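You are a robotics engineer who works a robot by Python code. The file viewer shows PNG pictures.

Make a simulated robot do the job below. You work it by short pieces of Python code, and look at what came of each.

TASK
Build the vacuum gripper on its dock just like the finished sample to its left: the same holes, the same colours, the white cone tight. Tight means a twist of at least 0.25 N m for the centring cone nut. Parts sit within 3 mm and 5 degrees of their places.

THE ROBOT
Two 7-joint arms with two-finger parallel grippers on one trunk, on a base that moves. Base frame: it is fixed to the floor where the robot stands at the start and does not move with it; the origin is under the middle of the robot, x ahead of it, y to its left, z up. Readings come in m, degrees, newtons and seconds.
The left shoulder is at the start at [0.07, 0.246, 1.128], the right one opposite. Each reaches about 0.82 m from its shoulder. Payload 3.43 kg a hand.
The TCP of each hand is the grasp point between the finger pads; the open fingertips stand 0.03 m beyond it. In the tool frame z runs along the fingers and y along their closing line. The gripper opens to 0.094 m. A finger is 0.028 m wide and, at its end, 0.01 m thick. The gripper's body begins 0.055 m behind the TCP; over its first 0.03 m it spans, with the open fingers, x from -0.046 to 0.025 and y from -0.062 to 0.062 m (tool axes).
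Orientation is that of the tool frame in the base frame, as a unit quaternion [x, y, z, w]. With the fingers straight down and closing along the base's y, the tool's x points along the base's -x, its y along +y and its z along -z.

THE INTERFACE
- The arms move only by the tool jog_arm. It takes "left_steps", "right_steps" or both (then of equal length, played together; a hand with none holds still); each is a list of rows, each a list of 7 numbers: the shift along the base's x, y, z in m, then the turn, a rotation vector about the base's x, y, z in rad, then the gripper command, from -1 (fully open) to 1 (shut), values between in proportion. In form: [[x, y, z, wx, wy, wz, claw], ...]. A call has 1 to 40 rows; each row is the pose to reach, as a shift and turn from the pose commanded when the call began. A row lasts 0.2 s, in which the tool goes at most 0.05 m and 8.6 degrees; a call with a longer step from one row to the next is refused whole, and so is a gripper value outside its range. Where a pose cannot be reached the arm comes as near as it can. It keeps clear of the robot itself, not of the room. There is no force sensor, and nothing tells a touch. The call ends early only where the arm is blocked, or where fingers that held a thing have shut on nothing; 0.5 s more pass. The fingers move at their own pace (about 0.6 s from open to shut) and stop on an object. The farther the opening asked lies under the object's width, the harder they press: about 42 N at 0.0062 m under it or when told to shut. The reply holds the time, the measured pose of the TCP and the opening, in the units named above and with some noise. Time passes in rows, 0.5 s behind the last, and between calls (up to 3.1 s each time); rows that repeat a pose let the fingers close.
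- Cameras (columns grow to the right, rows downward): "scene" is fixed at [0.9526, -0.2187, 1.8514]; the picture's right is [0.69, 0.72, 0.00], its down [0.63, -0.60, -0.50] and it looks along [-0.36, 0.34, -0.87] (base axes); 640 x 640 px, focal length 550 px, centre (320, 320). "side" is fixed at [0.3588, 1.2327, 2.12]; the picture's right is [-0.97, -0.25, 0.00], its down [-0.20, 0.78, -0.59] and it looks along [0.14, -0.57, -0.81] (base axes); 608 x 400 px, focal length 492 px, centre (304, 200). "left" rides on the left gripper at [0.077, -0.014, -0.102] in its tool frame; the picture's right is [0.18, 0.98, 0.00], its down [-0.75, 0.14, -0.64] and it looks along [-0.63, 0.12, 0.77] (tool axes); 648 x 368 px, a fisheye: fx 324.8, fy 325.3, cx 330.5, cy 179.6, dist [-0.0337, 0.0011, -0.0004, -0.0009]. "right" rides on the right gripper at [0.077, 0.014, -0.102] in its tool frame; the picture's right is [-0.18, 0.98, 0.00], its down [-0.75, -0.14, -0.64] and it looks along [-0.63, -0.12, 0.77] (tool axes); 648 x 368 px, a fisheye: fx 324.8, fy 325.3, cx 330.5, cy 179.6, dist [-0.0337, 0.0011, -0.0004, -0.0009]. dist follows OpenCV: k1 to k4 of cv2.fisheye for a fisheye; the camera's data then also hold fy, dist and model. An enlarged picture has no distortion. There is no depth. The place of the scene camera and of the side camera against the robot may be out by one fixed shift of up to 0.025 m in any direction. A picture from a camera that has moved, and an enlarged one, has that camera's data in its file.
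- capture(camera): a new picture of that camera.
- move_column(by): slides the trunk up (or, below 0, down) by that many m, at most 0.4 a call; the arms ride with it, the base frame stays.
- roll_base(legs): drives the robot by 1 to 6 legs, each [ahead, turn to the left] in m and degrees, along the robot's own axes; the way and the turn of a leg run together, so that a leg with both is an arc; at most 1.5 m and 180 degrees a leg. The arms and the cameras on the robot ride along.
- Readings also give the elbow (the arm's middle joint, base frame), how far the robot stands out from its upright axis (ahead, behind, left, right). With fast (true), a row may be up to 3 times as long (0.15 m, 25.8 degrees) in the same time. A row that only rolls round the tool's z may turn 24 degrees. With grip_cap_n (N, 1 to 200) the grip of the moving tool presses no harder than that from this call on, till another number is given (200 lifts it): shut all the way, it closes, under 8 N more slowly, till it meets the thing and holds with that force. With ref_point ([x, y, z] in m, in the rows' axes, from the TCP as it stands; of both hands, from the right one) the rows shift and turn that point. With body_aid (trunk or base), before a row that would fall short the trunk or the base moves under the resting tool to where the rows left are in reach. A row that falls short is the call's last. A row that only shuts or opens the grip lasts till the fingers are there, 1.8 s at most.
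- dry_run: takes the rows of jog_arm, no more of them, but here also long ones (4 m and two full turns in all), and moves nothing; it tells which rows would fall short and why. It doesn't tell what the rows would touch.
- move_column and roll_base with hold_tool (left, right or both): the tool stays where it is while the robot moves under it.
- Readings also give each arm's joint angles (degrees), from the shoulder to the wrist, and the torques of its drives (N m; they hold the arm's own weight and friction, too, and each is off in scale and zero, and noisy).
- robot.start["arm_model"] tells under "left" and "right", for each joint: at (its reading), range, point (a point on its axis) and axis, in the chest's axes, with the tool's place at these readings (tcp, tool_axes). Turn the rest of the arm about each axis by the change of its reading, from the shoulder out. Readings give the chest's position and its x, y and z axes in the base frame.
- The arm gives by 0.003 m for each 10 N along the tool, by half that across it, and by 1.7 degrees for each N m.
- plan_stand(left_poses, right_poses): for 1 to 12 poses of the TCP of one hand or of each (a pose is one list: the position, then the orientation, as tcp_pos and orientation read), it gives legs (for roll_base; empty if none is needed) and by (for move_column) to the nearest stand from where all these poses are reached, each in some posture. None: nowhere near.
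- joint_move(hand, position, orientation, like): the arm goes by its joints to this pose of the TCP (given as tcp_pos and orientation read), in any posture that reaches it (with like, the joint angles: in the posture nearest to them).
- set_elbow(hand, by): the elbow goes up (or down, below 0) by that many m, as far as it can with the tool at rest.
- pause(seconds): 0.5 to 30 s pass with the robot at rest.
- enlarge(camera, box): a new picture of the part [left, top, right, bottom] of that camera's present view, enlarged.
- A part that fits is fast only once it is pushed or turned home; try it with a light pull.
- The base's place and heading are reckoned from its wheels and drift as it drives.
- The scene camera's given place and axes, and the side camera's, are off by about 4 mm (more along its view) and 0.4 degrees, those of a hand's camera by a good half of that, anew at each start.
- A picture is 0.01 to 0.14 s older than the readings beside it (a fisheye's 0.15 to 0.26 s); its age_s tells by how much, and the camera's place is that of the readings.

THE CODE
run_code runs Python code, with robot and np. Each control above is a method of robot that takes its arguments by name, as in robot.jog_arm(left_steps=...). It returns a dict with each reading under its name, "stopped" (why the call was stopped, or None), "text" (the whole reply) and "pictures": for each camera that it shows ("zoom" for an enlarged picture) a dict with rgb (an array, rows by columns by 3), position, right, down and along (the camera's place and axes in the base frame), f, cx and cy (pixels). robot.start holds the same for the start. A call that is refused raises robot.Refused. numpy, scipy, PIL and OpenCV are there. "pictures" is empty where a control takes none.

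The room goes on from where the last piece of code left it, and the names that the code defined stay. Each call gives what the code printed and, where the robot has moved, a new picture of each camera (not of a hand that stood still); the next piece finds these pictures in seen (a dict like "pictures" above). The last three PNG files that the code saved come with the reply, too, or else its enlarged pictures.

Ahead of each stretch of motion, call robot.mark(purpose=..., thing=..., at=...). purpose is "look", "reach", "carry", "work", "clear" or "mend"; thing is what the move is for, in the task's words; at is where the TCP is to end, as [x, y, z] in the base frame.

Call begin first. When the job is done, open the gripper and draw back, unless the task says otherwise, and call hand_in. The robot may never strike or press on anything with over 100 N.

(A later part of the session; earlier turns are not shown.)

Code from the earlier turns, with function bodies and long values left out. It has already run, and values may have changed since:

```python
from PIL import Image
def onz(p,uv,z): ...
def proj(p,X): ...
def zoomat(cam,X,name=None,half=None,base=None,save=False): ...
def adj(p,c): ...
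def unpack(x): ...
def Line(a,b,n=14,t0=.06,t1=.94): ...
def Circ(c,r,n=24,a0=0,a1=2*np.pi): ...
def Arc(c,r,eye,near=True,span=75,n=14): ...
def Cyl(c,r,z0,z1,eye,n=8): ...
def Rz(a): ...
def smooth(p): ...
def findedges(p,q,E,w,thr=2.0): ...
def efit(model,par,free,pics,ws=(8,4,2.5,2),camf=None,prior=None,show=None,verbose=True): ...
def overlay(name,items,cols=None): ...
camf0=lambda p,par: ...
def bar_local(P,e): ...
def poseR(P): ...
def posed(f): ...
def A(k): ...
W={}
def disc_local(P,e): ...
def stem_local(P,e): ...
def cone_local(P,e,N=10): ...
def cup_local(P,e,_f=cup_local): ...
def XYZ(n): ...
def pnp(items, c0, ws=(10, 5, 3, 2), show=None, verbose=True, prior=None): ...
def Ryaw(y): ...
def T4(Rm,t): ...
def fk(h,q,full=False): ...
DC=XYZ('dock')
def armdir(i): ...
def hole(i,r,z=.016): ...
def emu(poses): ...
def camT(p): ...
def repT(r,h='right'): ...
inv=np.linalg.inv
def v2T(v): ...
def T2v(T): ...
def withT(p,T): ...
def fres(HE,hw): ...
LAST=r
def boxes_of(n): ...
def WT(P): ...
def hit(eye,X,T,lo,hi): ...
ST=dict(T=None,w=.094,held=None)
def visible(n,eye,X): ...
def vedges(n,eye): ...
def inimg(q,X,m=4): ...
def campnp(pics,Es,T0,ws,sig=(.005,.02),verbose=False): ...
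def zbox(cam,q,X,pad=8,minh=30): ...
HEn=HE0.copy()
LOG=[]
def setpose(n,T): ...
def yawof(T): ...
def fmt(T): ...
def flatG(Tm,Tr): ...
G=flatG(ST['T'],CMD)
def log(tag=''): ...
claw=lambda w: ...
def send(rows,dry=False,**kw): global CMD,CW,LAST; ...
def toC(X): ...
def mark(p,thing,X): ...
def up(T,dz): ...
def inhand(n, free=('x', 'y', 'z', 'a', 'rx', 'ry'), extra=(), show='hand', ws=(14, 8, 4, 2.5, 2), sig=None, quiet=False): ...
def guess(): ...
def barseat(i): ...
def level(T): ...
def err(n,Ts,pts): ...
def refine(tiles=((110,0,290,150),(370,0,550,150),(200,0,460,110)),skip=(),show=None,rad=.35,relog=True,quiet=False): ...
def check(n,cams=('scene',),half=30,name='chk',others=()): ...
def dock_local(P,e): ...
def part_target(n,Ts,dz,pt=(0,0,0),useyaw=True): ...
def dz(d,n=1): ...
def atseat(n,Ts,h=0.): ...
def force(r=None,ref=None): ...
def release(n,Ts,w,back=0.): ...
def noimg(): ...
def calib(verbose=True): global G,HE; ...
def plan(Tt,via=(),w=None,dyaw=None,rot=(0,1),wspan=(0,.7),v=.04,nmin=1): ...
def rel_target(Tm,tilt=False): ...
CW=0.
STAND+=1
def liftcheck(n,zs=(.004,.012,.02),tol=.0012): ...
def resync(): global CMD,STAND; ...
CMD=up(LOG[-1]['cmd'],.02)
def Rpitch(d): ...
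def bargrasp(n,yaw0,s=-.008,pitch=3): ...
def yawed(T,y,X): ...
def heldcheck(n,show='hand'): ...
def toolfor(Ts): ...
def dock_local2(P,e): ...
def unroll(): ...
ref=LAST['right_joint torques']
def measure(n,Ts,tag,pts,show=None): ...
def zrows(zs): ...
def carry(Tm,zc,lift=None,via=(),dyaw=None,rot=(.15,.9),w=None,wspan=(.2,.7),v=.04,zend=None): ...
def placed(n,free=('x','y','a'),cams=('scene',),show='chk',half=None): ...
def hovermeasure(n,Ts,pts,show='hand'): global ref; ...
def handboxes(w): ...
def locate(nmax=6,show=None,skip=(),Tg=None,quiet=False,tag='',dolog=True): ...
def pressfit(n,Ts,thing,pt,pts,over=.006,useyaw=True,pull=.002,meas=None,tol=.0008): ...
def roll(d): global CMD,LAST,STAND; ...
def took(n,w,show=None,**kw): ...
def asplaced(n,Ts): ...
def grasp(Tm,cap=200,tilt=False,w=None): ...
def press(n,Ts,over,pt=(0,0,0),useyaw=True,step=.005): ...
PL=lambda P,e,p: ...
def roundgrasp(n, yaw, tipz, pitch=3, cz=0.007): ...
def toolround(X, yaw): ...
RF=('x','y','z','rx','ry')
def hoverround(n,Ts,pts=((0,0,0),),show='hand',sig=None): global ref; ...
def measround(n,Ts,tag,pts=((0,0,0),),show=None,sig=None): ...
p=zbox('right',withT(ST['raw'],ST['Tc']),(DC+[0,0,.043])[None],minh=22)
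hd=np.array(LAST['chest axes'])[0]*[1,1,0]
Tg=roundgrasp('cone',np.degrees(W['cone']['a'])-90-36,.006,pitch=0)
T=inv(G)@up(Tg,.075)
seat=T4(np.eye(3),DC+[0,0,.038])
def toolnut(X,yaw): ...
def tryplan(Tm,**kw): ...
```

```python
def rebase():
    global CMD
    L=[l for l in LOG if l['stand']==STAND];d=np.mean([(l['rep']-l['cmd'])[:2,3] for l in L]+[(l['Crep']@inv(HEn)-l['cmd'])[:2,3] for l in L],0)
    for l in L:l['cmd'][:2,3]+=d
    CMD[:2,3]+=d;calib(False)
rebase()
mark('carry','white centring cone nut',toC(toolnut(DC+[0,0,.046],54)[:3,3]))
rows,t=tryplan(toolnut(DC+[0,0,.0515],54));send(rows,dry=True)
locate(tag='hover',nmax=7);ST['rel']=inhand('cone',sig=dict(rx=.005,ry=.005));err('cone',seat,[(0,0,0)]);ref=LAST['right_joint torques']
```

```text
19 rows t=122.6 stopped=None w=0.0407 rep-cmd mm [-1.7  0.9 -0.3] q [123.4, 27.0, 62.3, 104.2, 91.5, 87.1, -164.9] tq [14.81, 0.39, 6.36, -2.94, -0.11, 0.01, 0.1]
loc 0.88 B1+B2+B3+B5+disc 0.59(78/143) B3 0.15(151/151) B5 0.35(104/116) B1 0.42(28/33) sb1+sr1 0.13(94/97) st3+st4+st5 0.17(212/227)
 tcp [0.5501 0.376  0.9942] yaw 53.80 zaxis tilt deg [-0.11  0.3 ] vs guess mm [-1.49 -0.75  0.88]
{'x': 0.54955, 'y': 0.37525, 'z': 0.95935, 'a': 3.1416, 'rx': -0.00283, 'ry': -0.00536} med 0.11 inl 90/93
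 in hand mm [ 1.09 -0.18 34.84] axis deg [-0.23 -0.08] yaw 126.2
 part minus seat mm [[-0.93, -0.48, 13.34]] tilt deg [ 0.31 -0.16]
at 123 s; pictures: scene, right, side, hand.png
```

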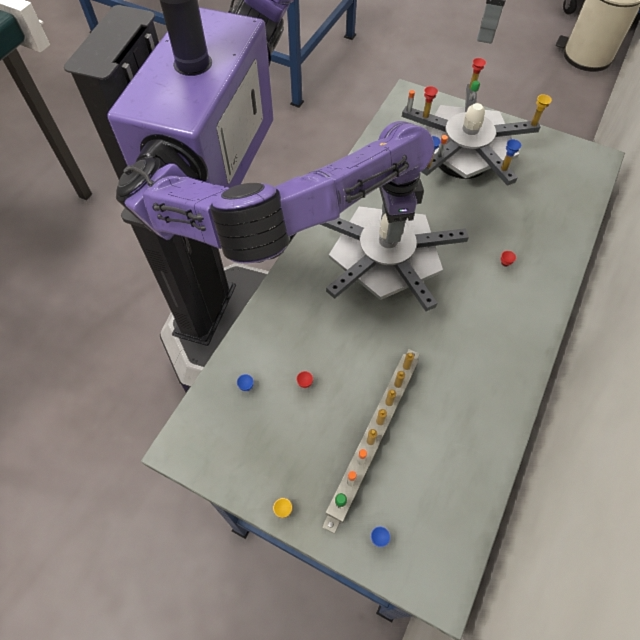

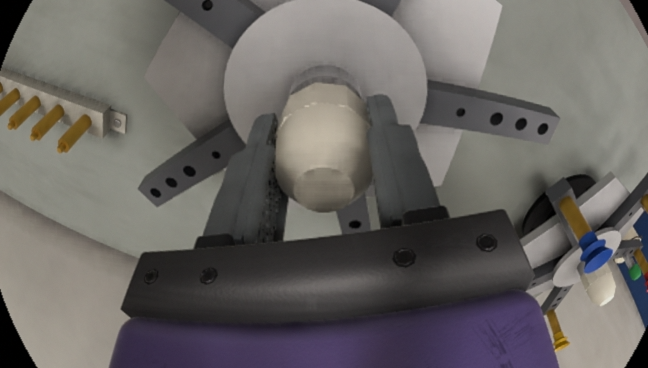

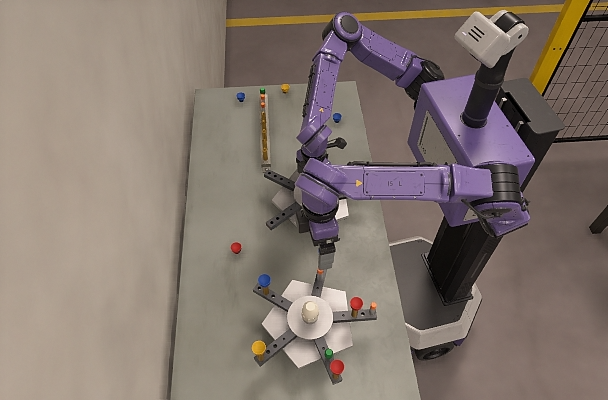

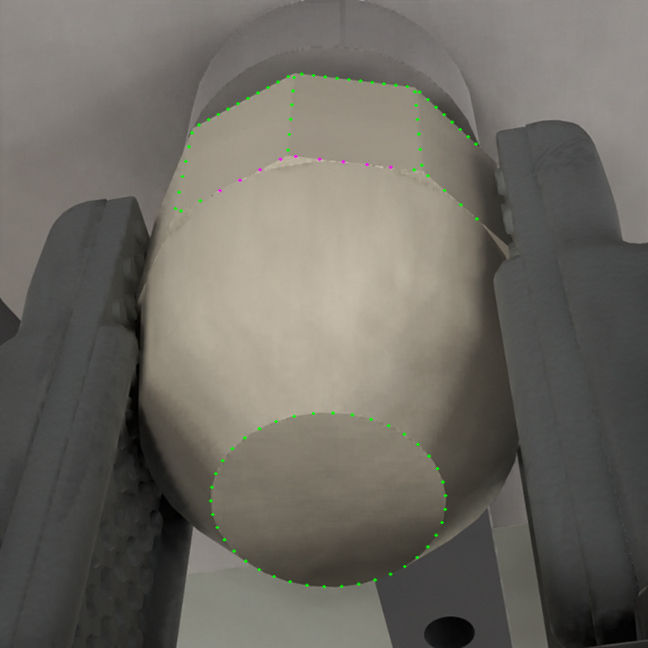

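```python
def measnut(tag='turn',show='hand'):
    T=guess();T[2,3]=LAST['right_tcp_pos'][2]+.0003;T[:2,3]+=(seat-T@ST['rel'])[:2,3]
    T[:3,:3]=Rz(np.radians(yawof(G@repT(LAST))-yawof(T)))@T[:3,:3]
    locate(tag=tag,Tg=T);ST['rel']=inhand('cone',sig=dict(rx=.005,ry=.005),show=show,quiet=True);err('cone',seat,[(0,0,0)])
    print(' force',force(ref=ref).round(1),'cmd yaw',round(yawof(G@CMD),2),'cmd-meas z mm',round((CMD[2,3]+G[2,3]-ST['T'][2,3])*1000,2))
press('cone',up(seat,.0062),0,useyaw=False,step=.003);measnut('pressed')
```

```text
4 rows t=123.7 stopped=None w=0.0407 rep-cmd mm [-1.1  1.3 -0.1] q [122.7, 26.9, 61.9, 104.3, 91.0, 86.3, -164.3] tq [14.79, 1.13, 7.05, -2.51, 0.06, -0.11, 0.04]
loc 0.86 B1+B2+B3+B5+disc 0.52(80/139) B3 0.18(152/152) B5 0.38(100/115) B1 0.48(28/34) sb1+sr1 0.14(102/105) st3+st4+st5 0.15(214/226)
 tcp [0.5509 0.3768 0.9872] yaw 53.84 zaxis tilt deg [-0.09  0.31] vs guess mm [-0.17  0.26  1.4 ]
 in hand mm [ 1.08 -0.18 34.86] axis deg [-0.21 -0.09] yaw 126.18
 part minus seat mm [[-0.16, 0.28, 6.33]] tilt deg [ 0.29 -0.19]
 force [-0.8 -0.8  1.4] cmd yaw 54.0 cmd-meas z mm -0.15
at 124 s; pictures: scene, right, side, hand.png
```

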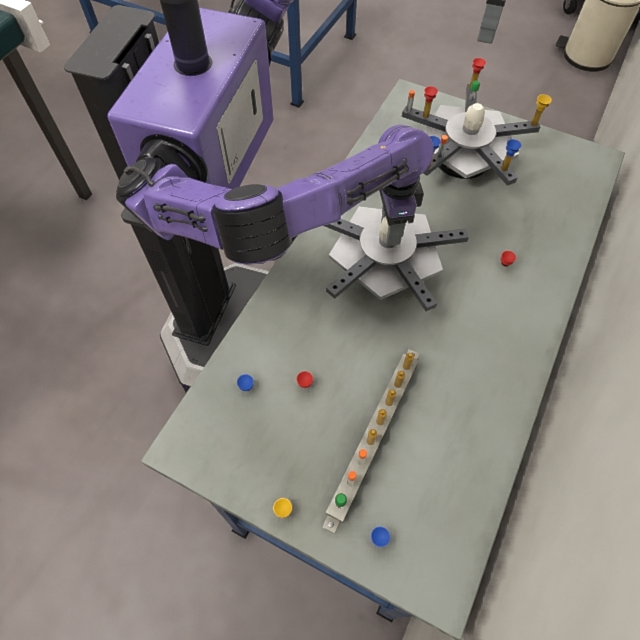

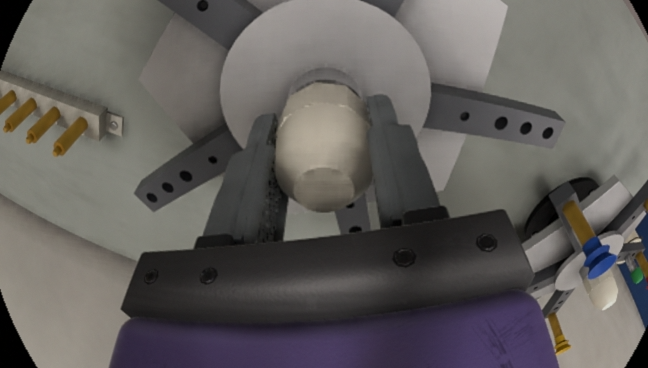

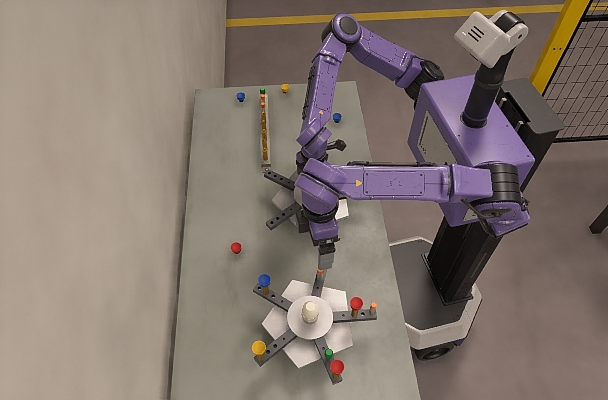

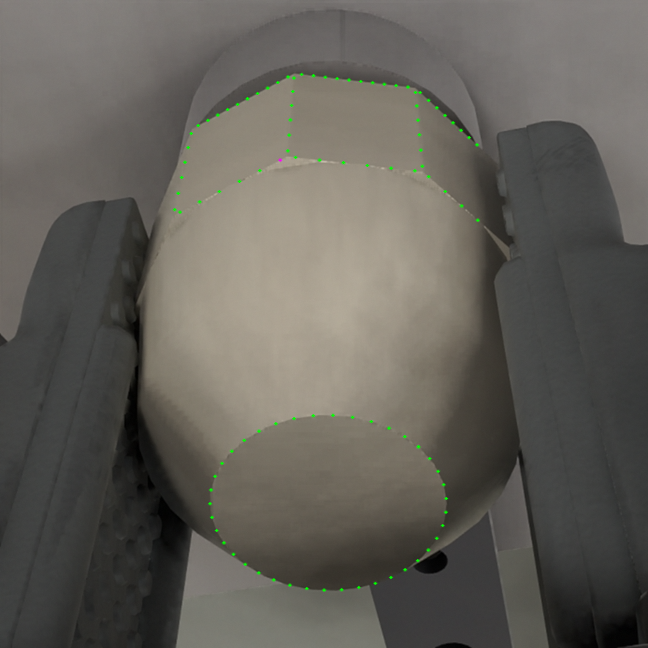

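```python
zrows([-.0025,-.005]);measnut('pressed')
```

```text
2 rows t=124.5 stopped=None w=0.0407 rep-cmd mm [-1.1  1.3  4.9] q [122.5, 26.8, 61.9, 104.1, 91.0, 86.2, -164.4] tq [10.26, -0.96, 3.9, -1.06, 0.14, -0.11, 0.05]
loc 0.87 B1+B2+B3+B5+disc 0.39(79/138) B3 0.20(150/150) B5 0.38(104/115) B1 0.41(30/34) sb1+sr1 0.13(99/102) st3+st4+st5 0.19(213/225)
 tcp [0.551  0.3765 0.9859] yaw 53.82 zaxis tilt deg [0.01 0.25] vs guess mm [-0.04  0.02  0.07]
 in hand mm [ 1.13 -0.22 34.92] axis deg [-0.36  0.08] yaw 126.39
 part minus seat mm [[0.02, -0.07, 4.93]] tilt deg [0.14 0.08]
 force [ -1.4   1.6 -10.8] cmd yaw 54.0 cmd-meas z mm -3.82
at 124 s; pictures: scene, side, hand.png
```

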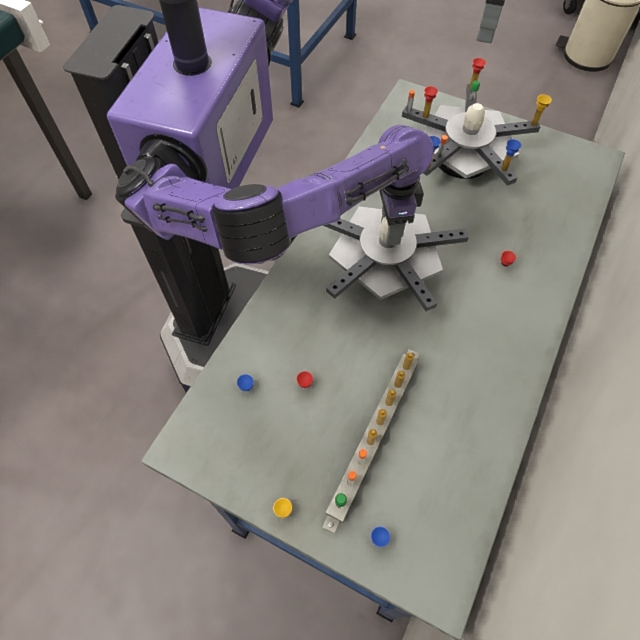

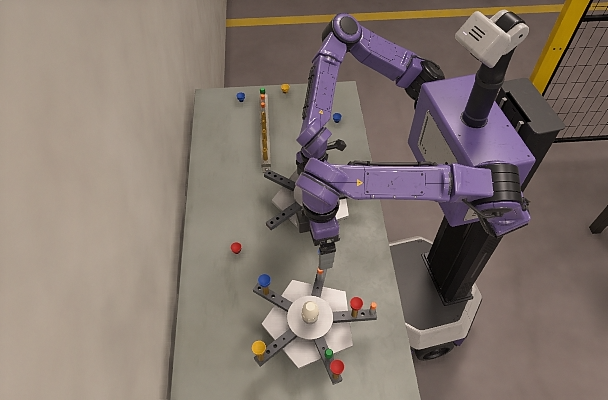

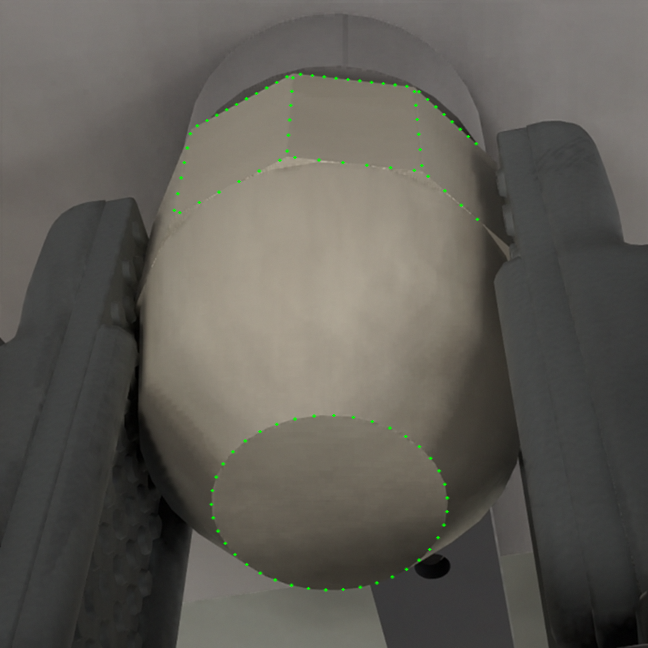

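```python
def turn(deg,dzz=0.,step=20.,off=None):
    global CMD,LAST
    n=int(np.ceil(abs(deg)/step));off=CMD[:3,:3]@(ST['rel'][:3,3]*[1,1,0]) if off is None else np.array(off)
    rows=[[0.,0.,float(dzz*k/n),0.,0.,float(np.radians(deg*k/n)),claw(CW)] for k in range(1,n+1)]
    r=robot.jog_arm(right_steps=rows,ref_point=[float(a) for a in off]);LAST=r;Rm=Rz(np.radians(deg))
    CMD=T4(Rm@CMD[:3,:3],CMD[:3,3]+off-Rm@off+[0,0,dzz])
    print('turn %g: %d rows t=%.1f stopped=%s w=%.4f q %s tq %s'%(deg,n,r['time_s'],r['stopped'],r['right_width'],r['right_joint angles'],r['right_joint torques']))
    if r['stopped']: print(r['text']);raise RuntimeError('stopped')
mark('work','white centring cone nut',toC(ST['T'][:3,3]))
try: turn(-180)
except robot.Refused as e: print(e)
else: measnut()
```

```text
turn -180: 9 rows t=126.9 stopped=None w=0.0407 q [122.1, 27.0, 62.3, 104.3, 90.3, 87.2, 15.0] tq [11.39, -0.61, 4.59, -2.03, -0.3, -0.37, 0.13]
loc 0.85 B5+disc+st5 0.24(162/178) B3 0.15(152/153) disc 0.97(24/64) B5+st2+st3+st4+st5 0.33(193/215) red1 0.16(39/39)
 tcp [0.5501 0.3749 0.9852] yaw -124.70 zaxis tilt deg [ 0.01 -0.25] vs guess mm [ 0.08  0.02 -0.16]
 in hand mm [ 1.11 -0.22 34.98] axis deg [-0.41  0.11] yaw 126.41
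 part minus seat mm [[0.05, 0.02, 4.25]] tilt deg [-0.15 -0.15]
 force [ 0.   2.7 -8.8] cmd yaw -126.0 cmd-meas z mm -3.19
at 127 s; pictures: scene, right, side, hand.png
```

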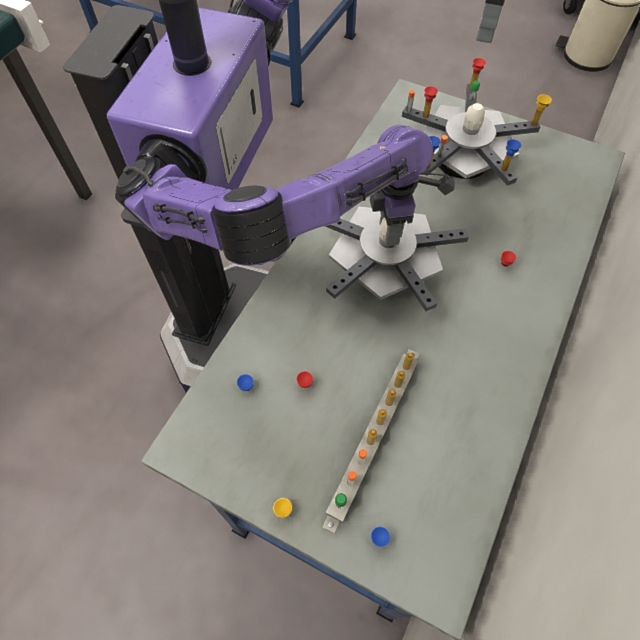

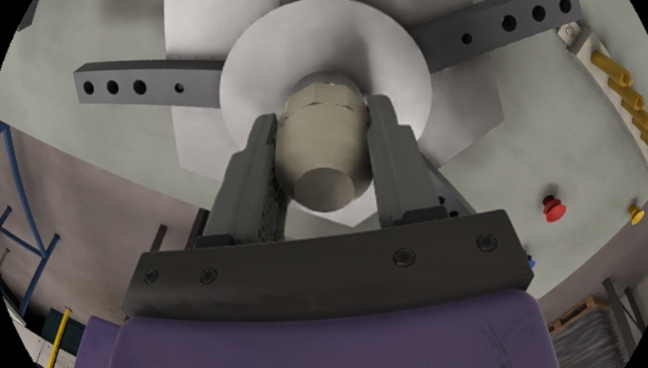

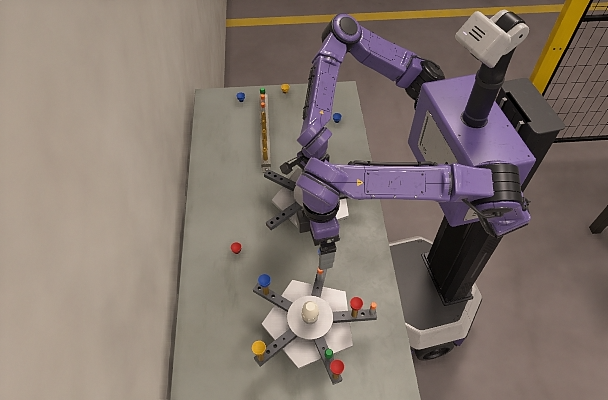

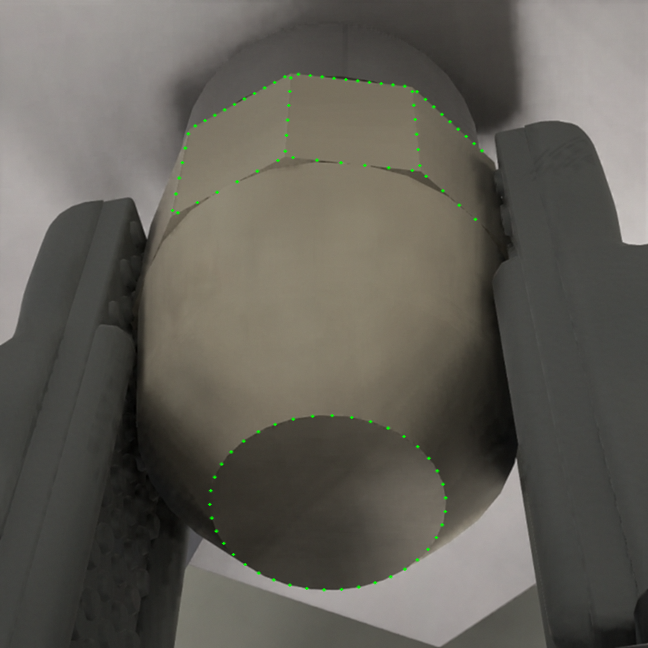

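```python
turn(-144,step=24-.01);measnut(show=None)
def regrip(deg=324):
    global CMD,LAST,CW
    # open and ease the preload, wind back while centring on the nut, close again
    ax=CMD[:3,3]+CMD[:3,:3]@(ST['rel'][:3,3]*[1,1,0]);zn=W['cone']['z']+.035-G[2,3]
    send([[0,0,0,0,0,0,claw(.056)]])
    n=int(np.ceil(deg/23.9));d=np.r_[ax[:2],zn]-CMD[:3,3]
    send([[*(d*k/n),0,0,np.radians(deg*k/n),claw(CW)] for k in range(1,n+1)])
    send([[0,0,0,0,0,0,1]]);ST['rel'][:3,3]=[0,-.0002,.035]
regrip();turn(-324,-.0022,step=23.9);measnut()
```

```text
turn -144: 7 rows t=128.9 stopped=None w=0.0407 q [122.4, 26.7, 62.0, 104.1, 91.0, 86.3, 159.3] tq [11.1, -0.46, 4.54, -0.92, 0.18, -0.02, 0.11]
loc 0.84 B2+disc 0.25(156/168) B5+disc 0.26(163/163) disc 1.66(11/57)
 tcp [0.5504 0.3766 0.9847] yaw 91.21 zaxis tilt deg [-0.15  0.27] vs guess mm [ 0.1  -0.14 -0.87]
 in hand mm [ 1.13 -0.21 34.96] axis deg [-0.37  0.1 ] yaw 126.5
 part minus seat mm [[0.1, -0.11, 3.76]] tilt deg [0.04 0.09]
 force [-2.   0.2 -8. ] cmd yaw 90.0 cmd-meas z mm -2.68
1 rows t=129.4 stopped=None w=0.0558 rep-cmd mm [-1.1  0.2  0.2] q [122.0, 26.7, 61.8, 104.3, 90.8, 85.8, 159.7] tq [15.31, 1.27, 6.52, -2.16, -0.15, 0.02, 0.12]
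14 rows t=132.9 stopped=None w=0.0558 rep-cmd mm [-1.7  2.1 -0.4] q [121.4, 27.6, 63.0, 104.8, 89.3, 86.9, -163.9] tq [15.02, 0.35, 6.47, -2.5, -0.07, 0.16, 0.05]
1 rows t=134.2 stopped=None w=0.0421 rep-cmd mm [-1.7  2.1 -0.4] q [121.4, 27.5, 63.0, 104.7, 89.3, 87.0, -164.0] tq [16.35, 1.14, 7.15, -3.21, -0.26, -0.01, 0.06]
turn -324: 14 rows t=137.7 stopped=None w=0.0421 q [122.3, 27.0, 61.7, 104.5, 90.9, 85.7, 159.4] tq [16.56, 1.42, 7.3, -4.05, -0.57, -0.38, 0.14]
loc 0.83 B2+disc 0.25(157/170) B5+disc 0.27(162/162) disc 1.64(12/54)
 tcp [0.5505 0.3754 0.9819] yaw 91.68 zaxis tilt deg [-0.15  0.36] vs guess mm [ 0.1  -0.15  0.65]
 in hand mm [ 0.02 -0.23 33.31] axis deg [-0.51  0.07] yaw 126.64
 part minus seat mm [[0.13, -0.13, 2.64]] tilt deg [0.07 0.15]
 force [2.  0.2 3.7] cmd yaw 90.0 cmd-meas z mm 0.62
at 138 s; pictures: scene, right, side, hand.png
```

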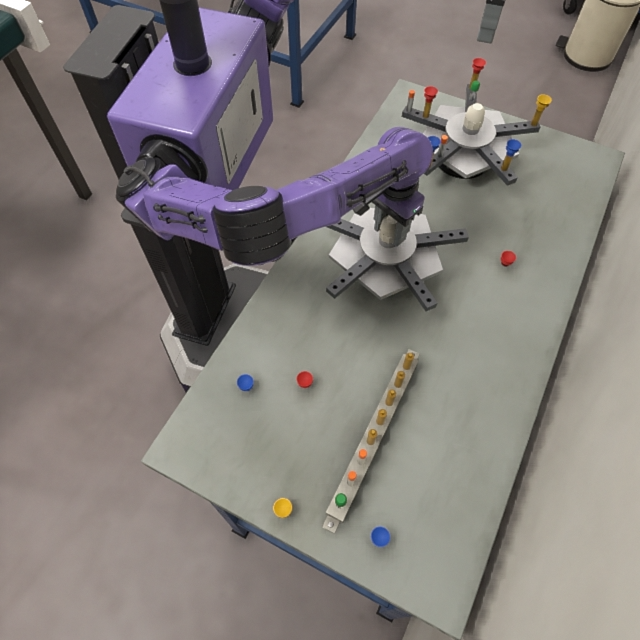

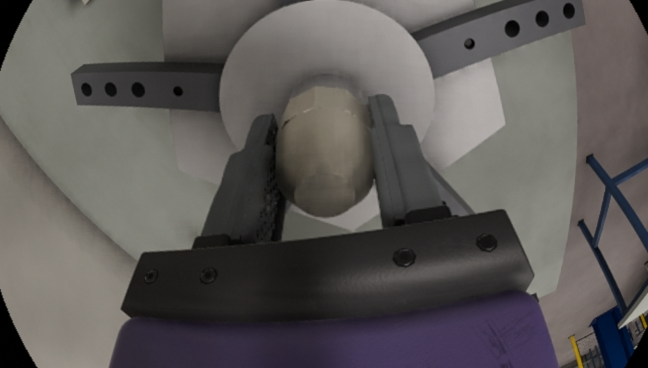

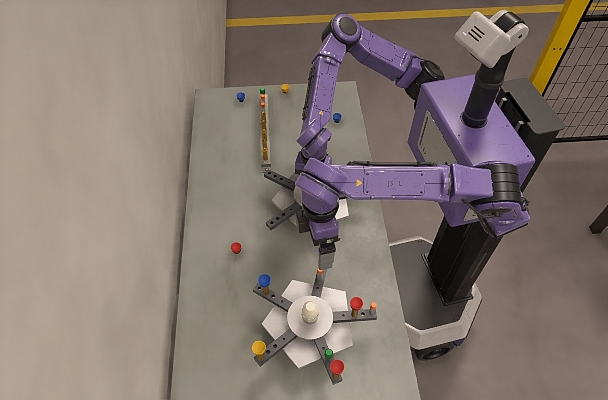

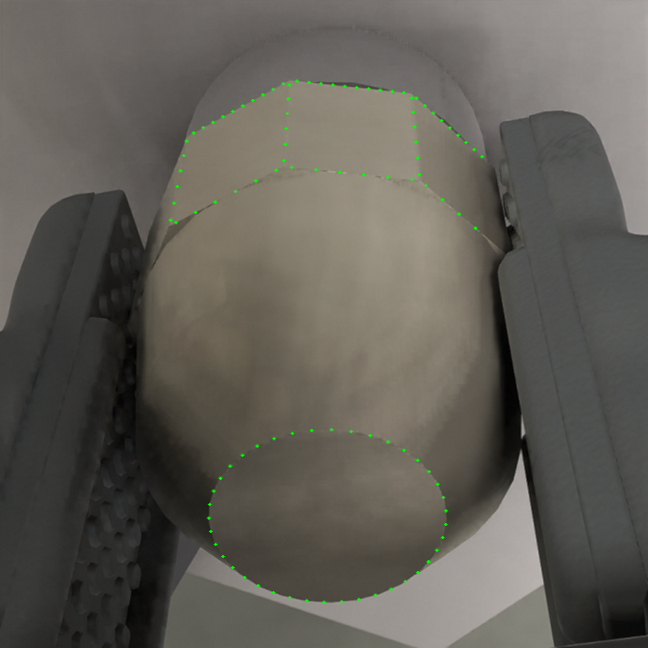

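```python
def regrip(deg=324,cap=200):
    ax=CMD[:3,3]+CMD[:3,:3]@(ST['rel'][:3,3]*[1,0,0]);zn=W['cone']['z']+.0355-G[2,3]
    n=int(np.ceil(deg/23.9));d=np.r_[ax[:2],zn]-CMD[:3,3]
    rows=[[0,0,0,0,0,0,claw(.056)]]+[[*(d*k/n),0,0,np.radians(deg*k/n),claw(.056)] for k in range(1,n+1)]
    send(rows);send([[0,0,0,0,0,0,1]],grip_cap_n=cap);ST['rel'][:3,3]=[0,-.0001,.0348]
regrip();turn(-324,-.002,step=23.9);measnut(show=None)
assert W['cone']['z']-seat[2,3]>.0013 and LAST['right_joint torques'][6]<.25
regrip(cap=22);turn(-324,-.002,step=23.9);measnut()
```

```text
15 rows t=141.6 stopped=None w=0.0564 rep-cmd mm [-0.9 -0.4  2.4] q [121.5, 27.7, 63.0, 104.7, 89.5, 87.1, -164.1] tq [14.66, 0.28, 6.4, -2.35, -0.07, 0.09, 0.05]
1 rows t=142.9 stopped=None w=0.0429 rep-cmd mm [-1.5  1.1  1.3] q [121.4, 27.6, 63.1, 104.6, 89.5, 87.1, -164.1] tq [14.96, 0.64, 6.44, -2.5, -0.13, 0.07, 0.07]
turn -324: 14 rows t=146.4 stopped=None w=0.0429 q [121.7, 27.3, 62.5, 104.4, 90.2, 86.6, 159.4] tq [13.12, 0.65, 5.24, -1.72, -0.06, -0.13, 0.0]
loc 0.84 B2+disc 0.25(155/169) B5+disc 0.30(163/163) disc 1.71(12/54)
 tcp [0.5505 0.3751 0.9831] yaw 91.06 zaxis tilt deg [-0.27  0.32] vs guess mm [ 0.05 -0.39 -0.19]
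 in hand mm [-0.23 -0.23 35.44] axis deg [-0.33  0.24] yaw 127.27
 part minus seat mm [[0.1, -0.18, 1.66]] tilt deg [0.03 0.  ]
 force [-0.6 -1.3 -3.4] cmd yaw 90.0 cmd-meas z mm -0.97
15 rows t=150.3 stopped=None w=0.0561 rep-cmd mm [-0.5  1.1 -0.3] q [121.2, 27.3, 62.9, 104.4, 89.3, 87.0, -164.4] tq [15.01, 1.13, 6.44, -2.38, -0.07, 0.1, 0.05]
1 rows t=151.2 stopped=None w=0.0426 rep-cmd mm [-0.6  1.4 -0.4] q [121.2, 27.4, 63.0, 104.5, 89.3, 87.0, -164.1] tq [15.39, 0.68, 6.94, -2.61, 0.17, 0.5, 0.0]
turn -324: 14 rows t=154.7 stopped=None w=0.0426 q [121.4, 27.2, 62.5, 104.5, 89.8, 86.3, 159.9] tq [14.43, 0.56, 5.02, -1.69, -0.18, 0.54, 0.09]
loc 0.84 B2+disc 0.26(156/168) B5+disc 0.25(162/162) disc 1.50(12/56)
 tcp [0.5504 0.3767 0.9807] yaw 91.19 zaxis tilt deg [-0.09  0.3 ] vs guess mm [-0.13  1.15 -0.55]
 in hand mm [ 1.28 -0.21 34.2 ] axis deg [-0.39  0.04] yaw 127.04
 part minus seat mm [[0.11, -0.14, 0.43]] tilt deg [0.04 0.09]
 force [-0.8 -4.  -0.5] cmd yaw 90.0 cmd-meas z mm 0.53
at 155 s; pictures: scene, side, hand.png
```

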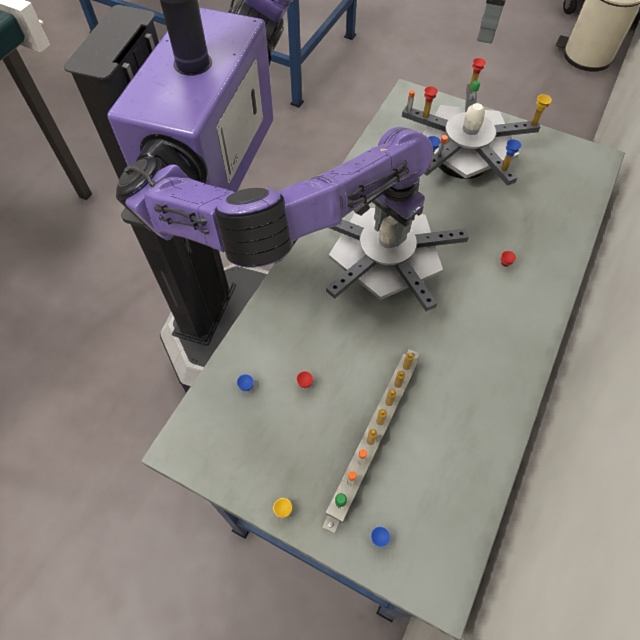

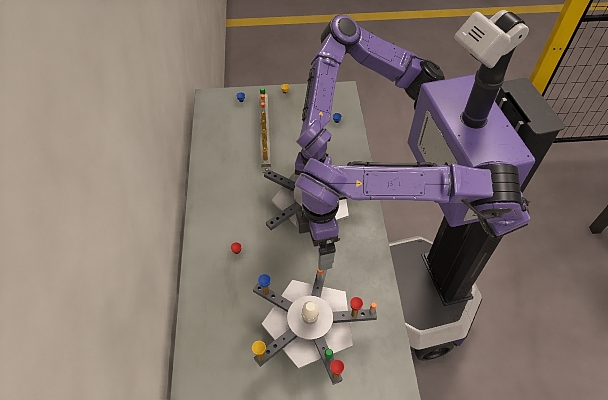

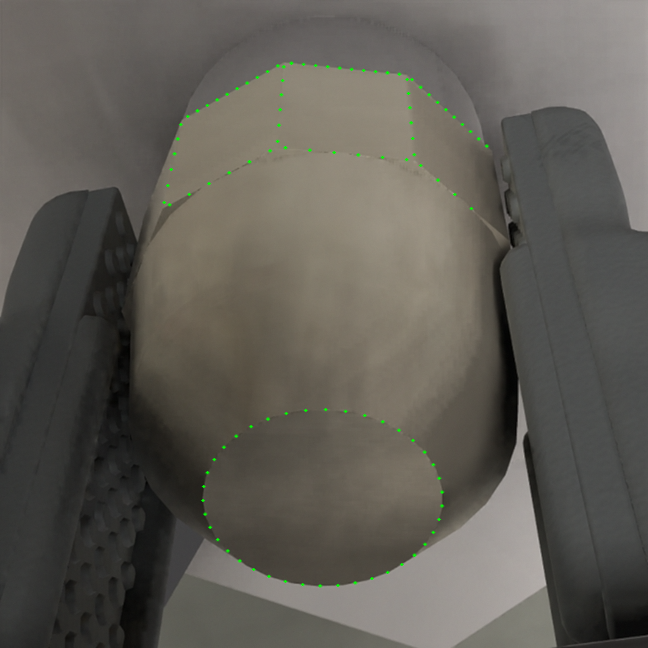

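```python
ST['rel'][0,3]=.0006
regrip(252,cap=22);turn(-96,-.001,step=24.01-.02)
for k in range(9):
    if abs(LAST['right_joint torques'][6]-.1)>.13: break
    turn(-12,-.00004)
measnut()
```

```text
12 rows t=158.0 stopped=None w=0.0560 rep-cmd mm [ 0.4  0.8 -0.1] q [121.2, 27.1, 62.7, 104.6, 89.0, 87.1, -92.1] tq [14.8, 0.92, 6.57, -2.61, -0.04, 0.11, 0.08]
1 rows t=159.0 stopped=None w=0.0429 rep-cmd mm [ 0.5  0.5 -0.2] q [121.2, 27.1, 62.7, 104.5, 89.0, 87.1, -91.9] tq [15.31, 1.24, 6.61, -2.5, -0.05, -0.06, 0.06]
turn -96: 5 rows t=160.7 stopped=None w=0.0426 q [121.4, 27.0, 62.3, 104.3, 89.9, 86.8, 3.4] tq [14.5, 1.33, 5.2, -2.4, -0.51, 0.07, 0.1]
turn -12: 1 rows t=161.5 stopped=None w=0.0426 q [121.3, 27.1, 62.4, 104.4, 89.9, 86.8, 15.5] tq [14.57, 1.72, 6.65, -2.68, -0.07, -0.14, 0.14]
turn -12: 1 rows t=162.3 stopped=None w=0.0426 q [121.2, 27.2, 62.5, 104.4, 89.9, 86.7, 27.6] tq [14.02, 0.98, 5.94, -2.12, -0.12, -0.12, 0.15]
turn -12: 1 rows t=163.1 stopped=None w=0.0426 q [121.1, 27.2, 62.5, 104.4, 89.8, 86.8, 39.4] tq [15.75, 1.77, 5.94, -3.47, -0.73, -0.11, 0.19]
turn -12: 1 rows t=163.9 stopped=None w=0.0426 q [121.1, 27.4, 62.6, 104.5, 89.8, 86.7, 51.4] tq [15.06, 1.36, 5.84, -3.16, -0.41, 0.43, 0.16]
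turn -12: 1 rows t=164.7 stopped=None w=0.0426 q [121.0, 27.4, 62.7, 104.4, 89.7, 86.7, 63.1] tq [15.48, 2.05, 5.85, -3.67, -0.65, 0.06, 0.29]
loc 0.86 B1+disc 0.19(152/165) B3+B4+disc 1.23(28/74) B4 0.47(113/135) B3 0.21(87/87) sb1+sr1+sr2 0.21(170/180)
 tcp [0.5508 0.3756 0.9798] yaw -172.79 zaxis tilt deg [-0.54 -0.02] vs guess mm [ 0.15 -0.09  0.38]
 in hand mm [ 0.29 -0.2  33.91] axis deg [-0.57 -0.07] yaw 127.31
 part minus seat mm [[0.28, 0.11, -0.14]] tilt deg [-0.03  0.01]
 force [ 2.9 -2.8  1.6] cmd yaw -174.0 cmd-meas z mm 0.95
at 165 s; pictures: scene, right, side, hand.png
```

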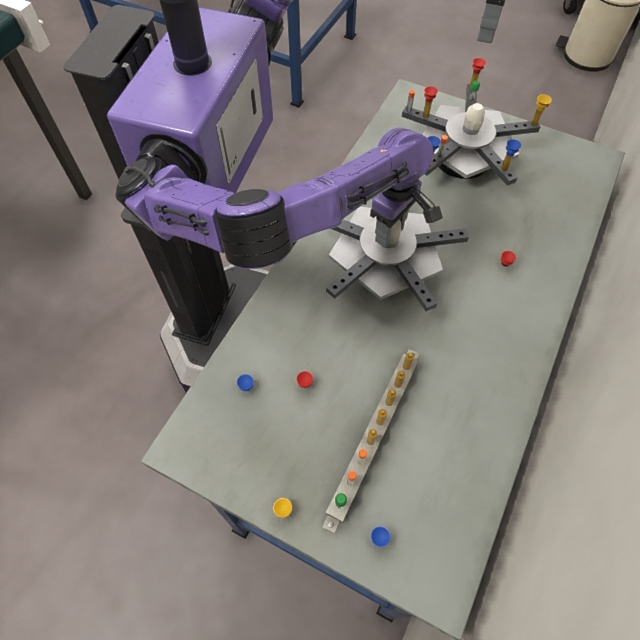

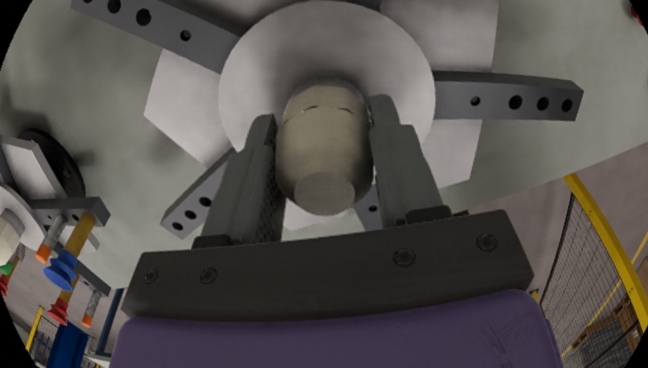

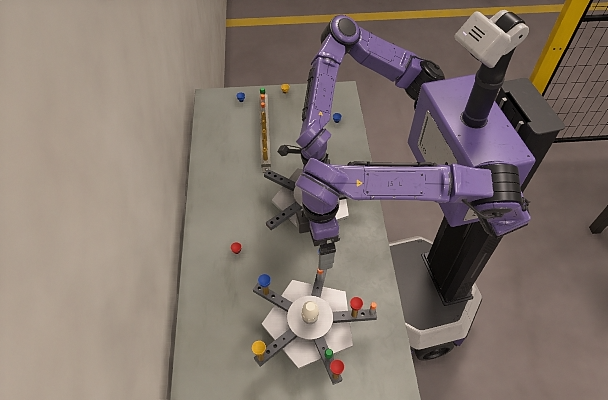

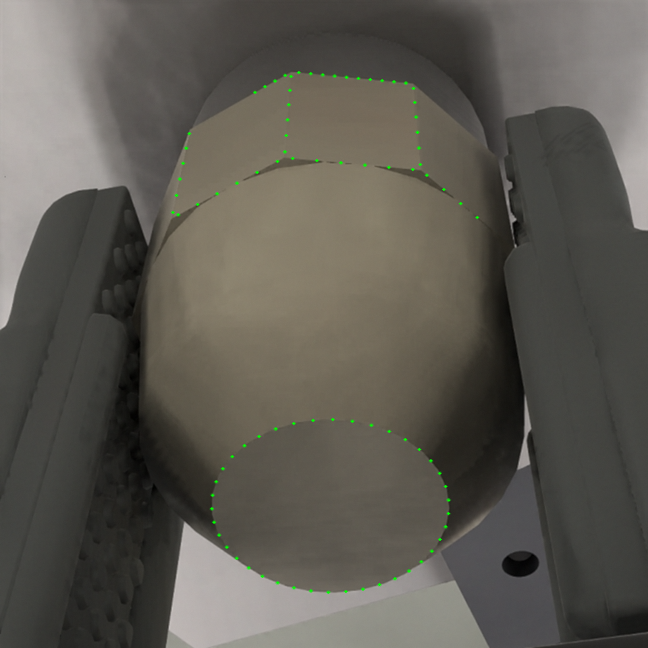

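```python
for k in range(6):
    turn(-8,-.00003)
    if LAST['right_joint torques'][6]>.54: break
measnut()
```

```text
turn -8: 1 rows t=166.1 stopped=None w=0.0415 q [121.1, 27.4, 62.7, 104.6, 89.5, 86.7, 71.8] tq [14.67, 0.81, 6.18, -2.06, 0.19, 0.47, 0.01]
turn -8: 1 rows t=167.1 stopped=None w=0.0407 q [121.0, 27.4, 62.7, 104.5, 89.5, 86.8, 79.2] tq [14.78, 0.63, 6.14, -3.11, -0.04, 0.53, 0.22]
turn -8: 1 rows t=167.9 stopped=None w=0.0404 q [122.0, 26.9, 61.8, 104.4, 90.7, 86.0, 87.1] tq [15.09, 0.49, 6.02, -2.82, 0.07, 0.29, 0.5]
turn -8: 1 rows t=168.7 stopped=None w=0.0406 q [122.0, 27.0, 61.8, 104.5, 90.7, 86.0, 94.8] tq [14.82, 1.44, 6.18, -2.78, 0.09, 0.32, 0.62]
loc 0.78 B1+B2+B4+B5+disc 1.39(26/98) B4 0.42(144/151) B1 0.29(95/101) B2 0.39(44/51) B5+red2 0.12(79/79) sb2+sy 0.17(147/156)
 tcp [0.5511 0.3752 0.9795] yaw 155.40 zaxis tilt deg [-0.15  0.07] vs guess mm [ 0.71 -0.33 -0.52]
 in hand mm [-0.53 -0.3  33.89] axis deg [-0.39  0.1 ] yaw 135.52
 part minus seat mm [[0.19, -0.02, -0.42]] tilt deg [-0.24  0.  ]
 force [ 0.2 -2.9  1.3] cmd yaw 154.0 cmd-meas z mm 1.14
at 169 s; pictures: scene, right, side, hand.png
```

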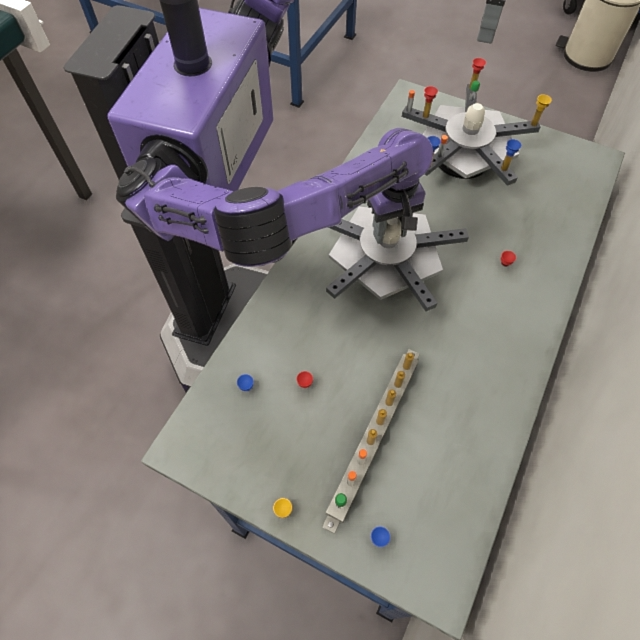

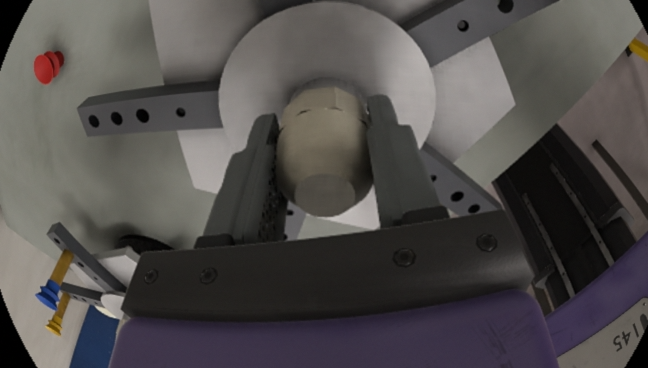

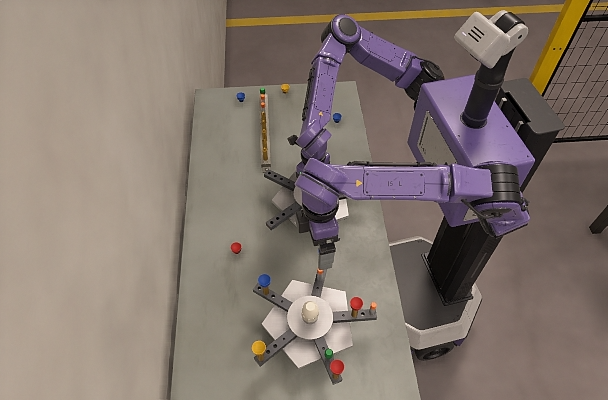

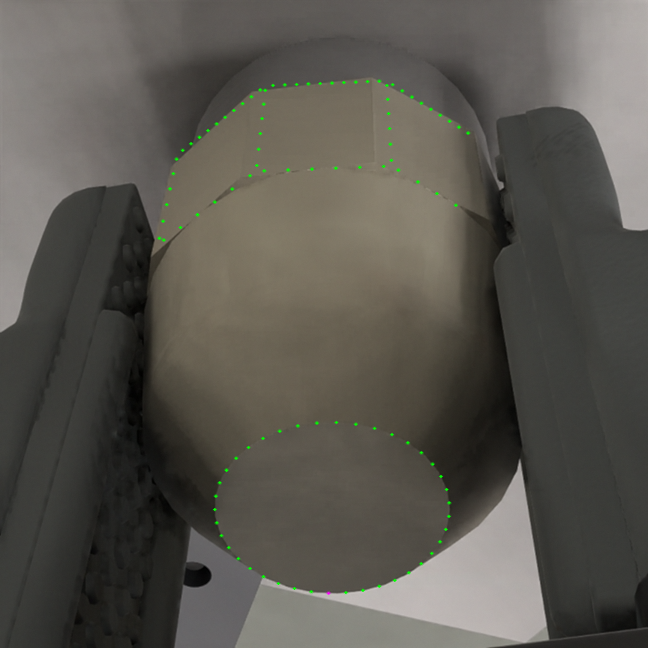

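```python
W['cone']['a']+=np.radians(4);ST['rel']=inhand('cone',sig=dict(rx=.005,ry=.005,a=.1),show=None);a0=W['cone']['a'];Tn=WT(W['cone'])
mark('clear','white centring cone nut',CMD[:3,3])
send([[0,0,0,0,0,0,claw(.058)]],grip_cap_n=200);ST['held']=None
locate(tag='grasp',skip=['cone','disc']);inhand('cone',sig=dict(rx=.005,ry=.005,a=.1));print('sprang back deg',np.degrees(W['cone']['a']-a0))
inhand('disc',free=RF,show='chk',ws=(8,4,2));print(XYZ('disc')-DC,XYZ('cone')-DC);calib()
```

```text
{'x': 0.55063, 'y': 0.37562, 'z': 0.94564, 'a': -1.12248, 'rx': 0.00206, 'ry': -0.00249} med 0.12 inl 95/96
 in hand mm [-0.53 -0.2  33.84] axis deg [-0.35 -0.  ] yaw 140.29
1 rows t=169.3 stopped=None w=0.0577 rep-cmd mm [-1.   1.3  0.3] q [122.0, 27.0, 61.8, 104.4, 90.7, 86.0, 95.7] tq [14.87, 0.6, 6.4, -2.49, -0.09, 0.1, 0.09]
loc 0.90 B4 0.41(145/153) B1 0.23(95/102) B5+red2 0.21(89/89) sb2+sy 0.15(145/156)
 tcp [0.5513 0.3752 0.9794] yaw 154.29 zaxis tilt deg [-0.23  0.05] vs guess mm [ 0.19  0.07 -0.03]
{'x': 0.55067, 'y': 0.37565, 'z': 0.94575, 'a': -1.12465, 'rx': 0.00099, 'ry': -0.00229} med 0.11 inl 97/102
 in hand mm [-0.62 -0.13 33.69] axis deg [-0.36  0.02] yaw 141.27
sprang back deg -0.1243843871893652
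{'x': 0.55015, 'y': 0.37548, 'z': 0.92377, 'rx': -0.00046, 'ry': -3e-05} med 0.15 inl 65/69
 in hand mm [-0.92  0.23 55.67] axis deg [-0.24  0.04] yaw -154.29
[-0.0003 -0.0003  0.0158] [ 0.0002 -0.0001  0.0377]
calib [ 0.0014 -0.0021  0.0002 -0.0025 -0.0002  0.0024  0.0142  0.0012 -0.0002  0.0029  0.007   0.0014  0.0042  0.0006  0.0003  0.0047  0.006   0.0015  0.0058
  0.0057 -0.0006  0.0039  0.0052]
   hover [1.02 0.22 0.86] [ 0.25  0.34 -0.36]
   pre [-0.7  -0.45 -0.92] [-0.1  -0.11 -0.04]
   grasp [-0.45  0.01  1.62] [-0.22 -0.2  -0.15]
   hover [ 0.73 -0.58  0.26] [-0.08 -0.15  0.03]
   start [-0.38 -0.02 -1.01] [-0.03 -0.2  -0.01]
   grasp [ 0.83  0.25 -0.84] [-0.07  0.03 -0.04]
   hover [-0.55 -0.34  0.05] [ 0.28  0.11 -0.22]
   grasp [ 0.26  0.08 -1.03] [0.05 0.21 0.27]
at 169 s; pictures: scene, right, side, hand.png, chk.png
```

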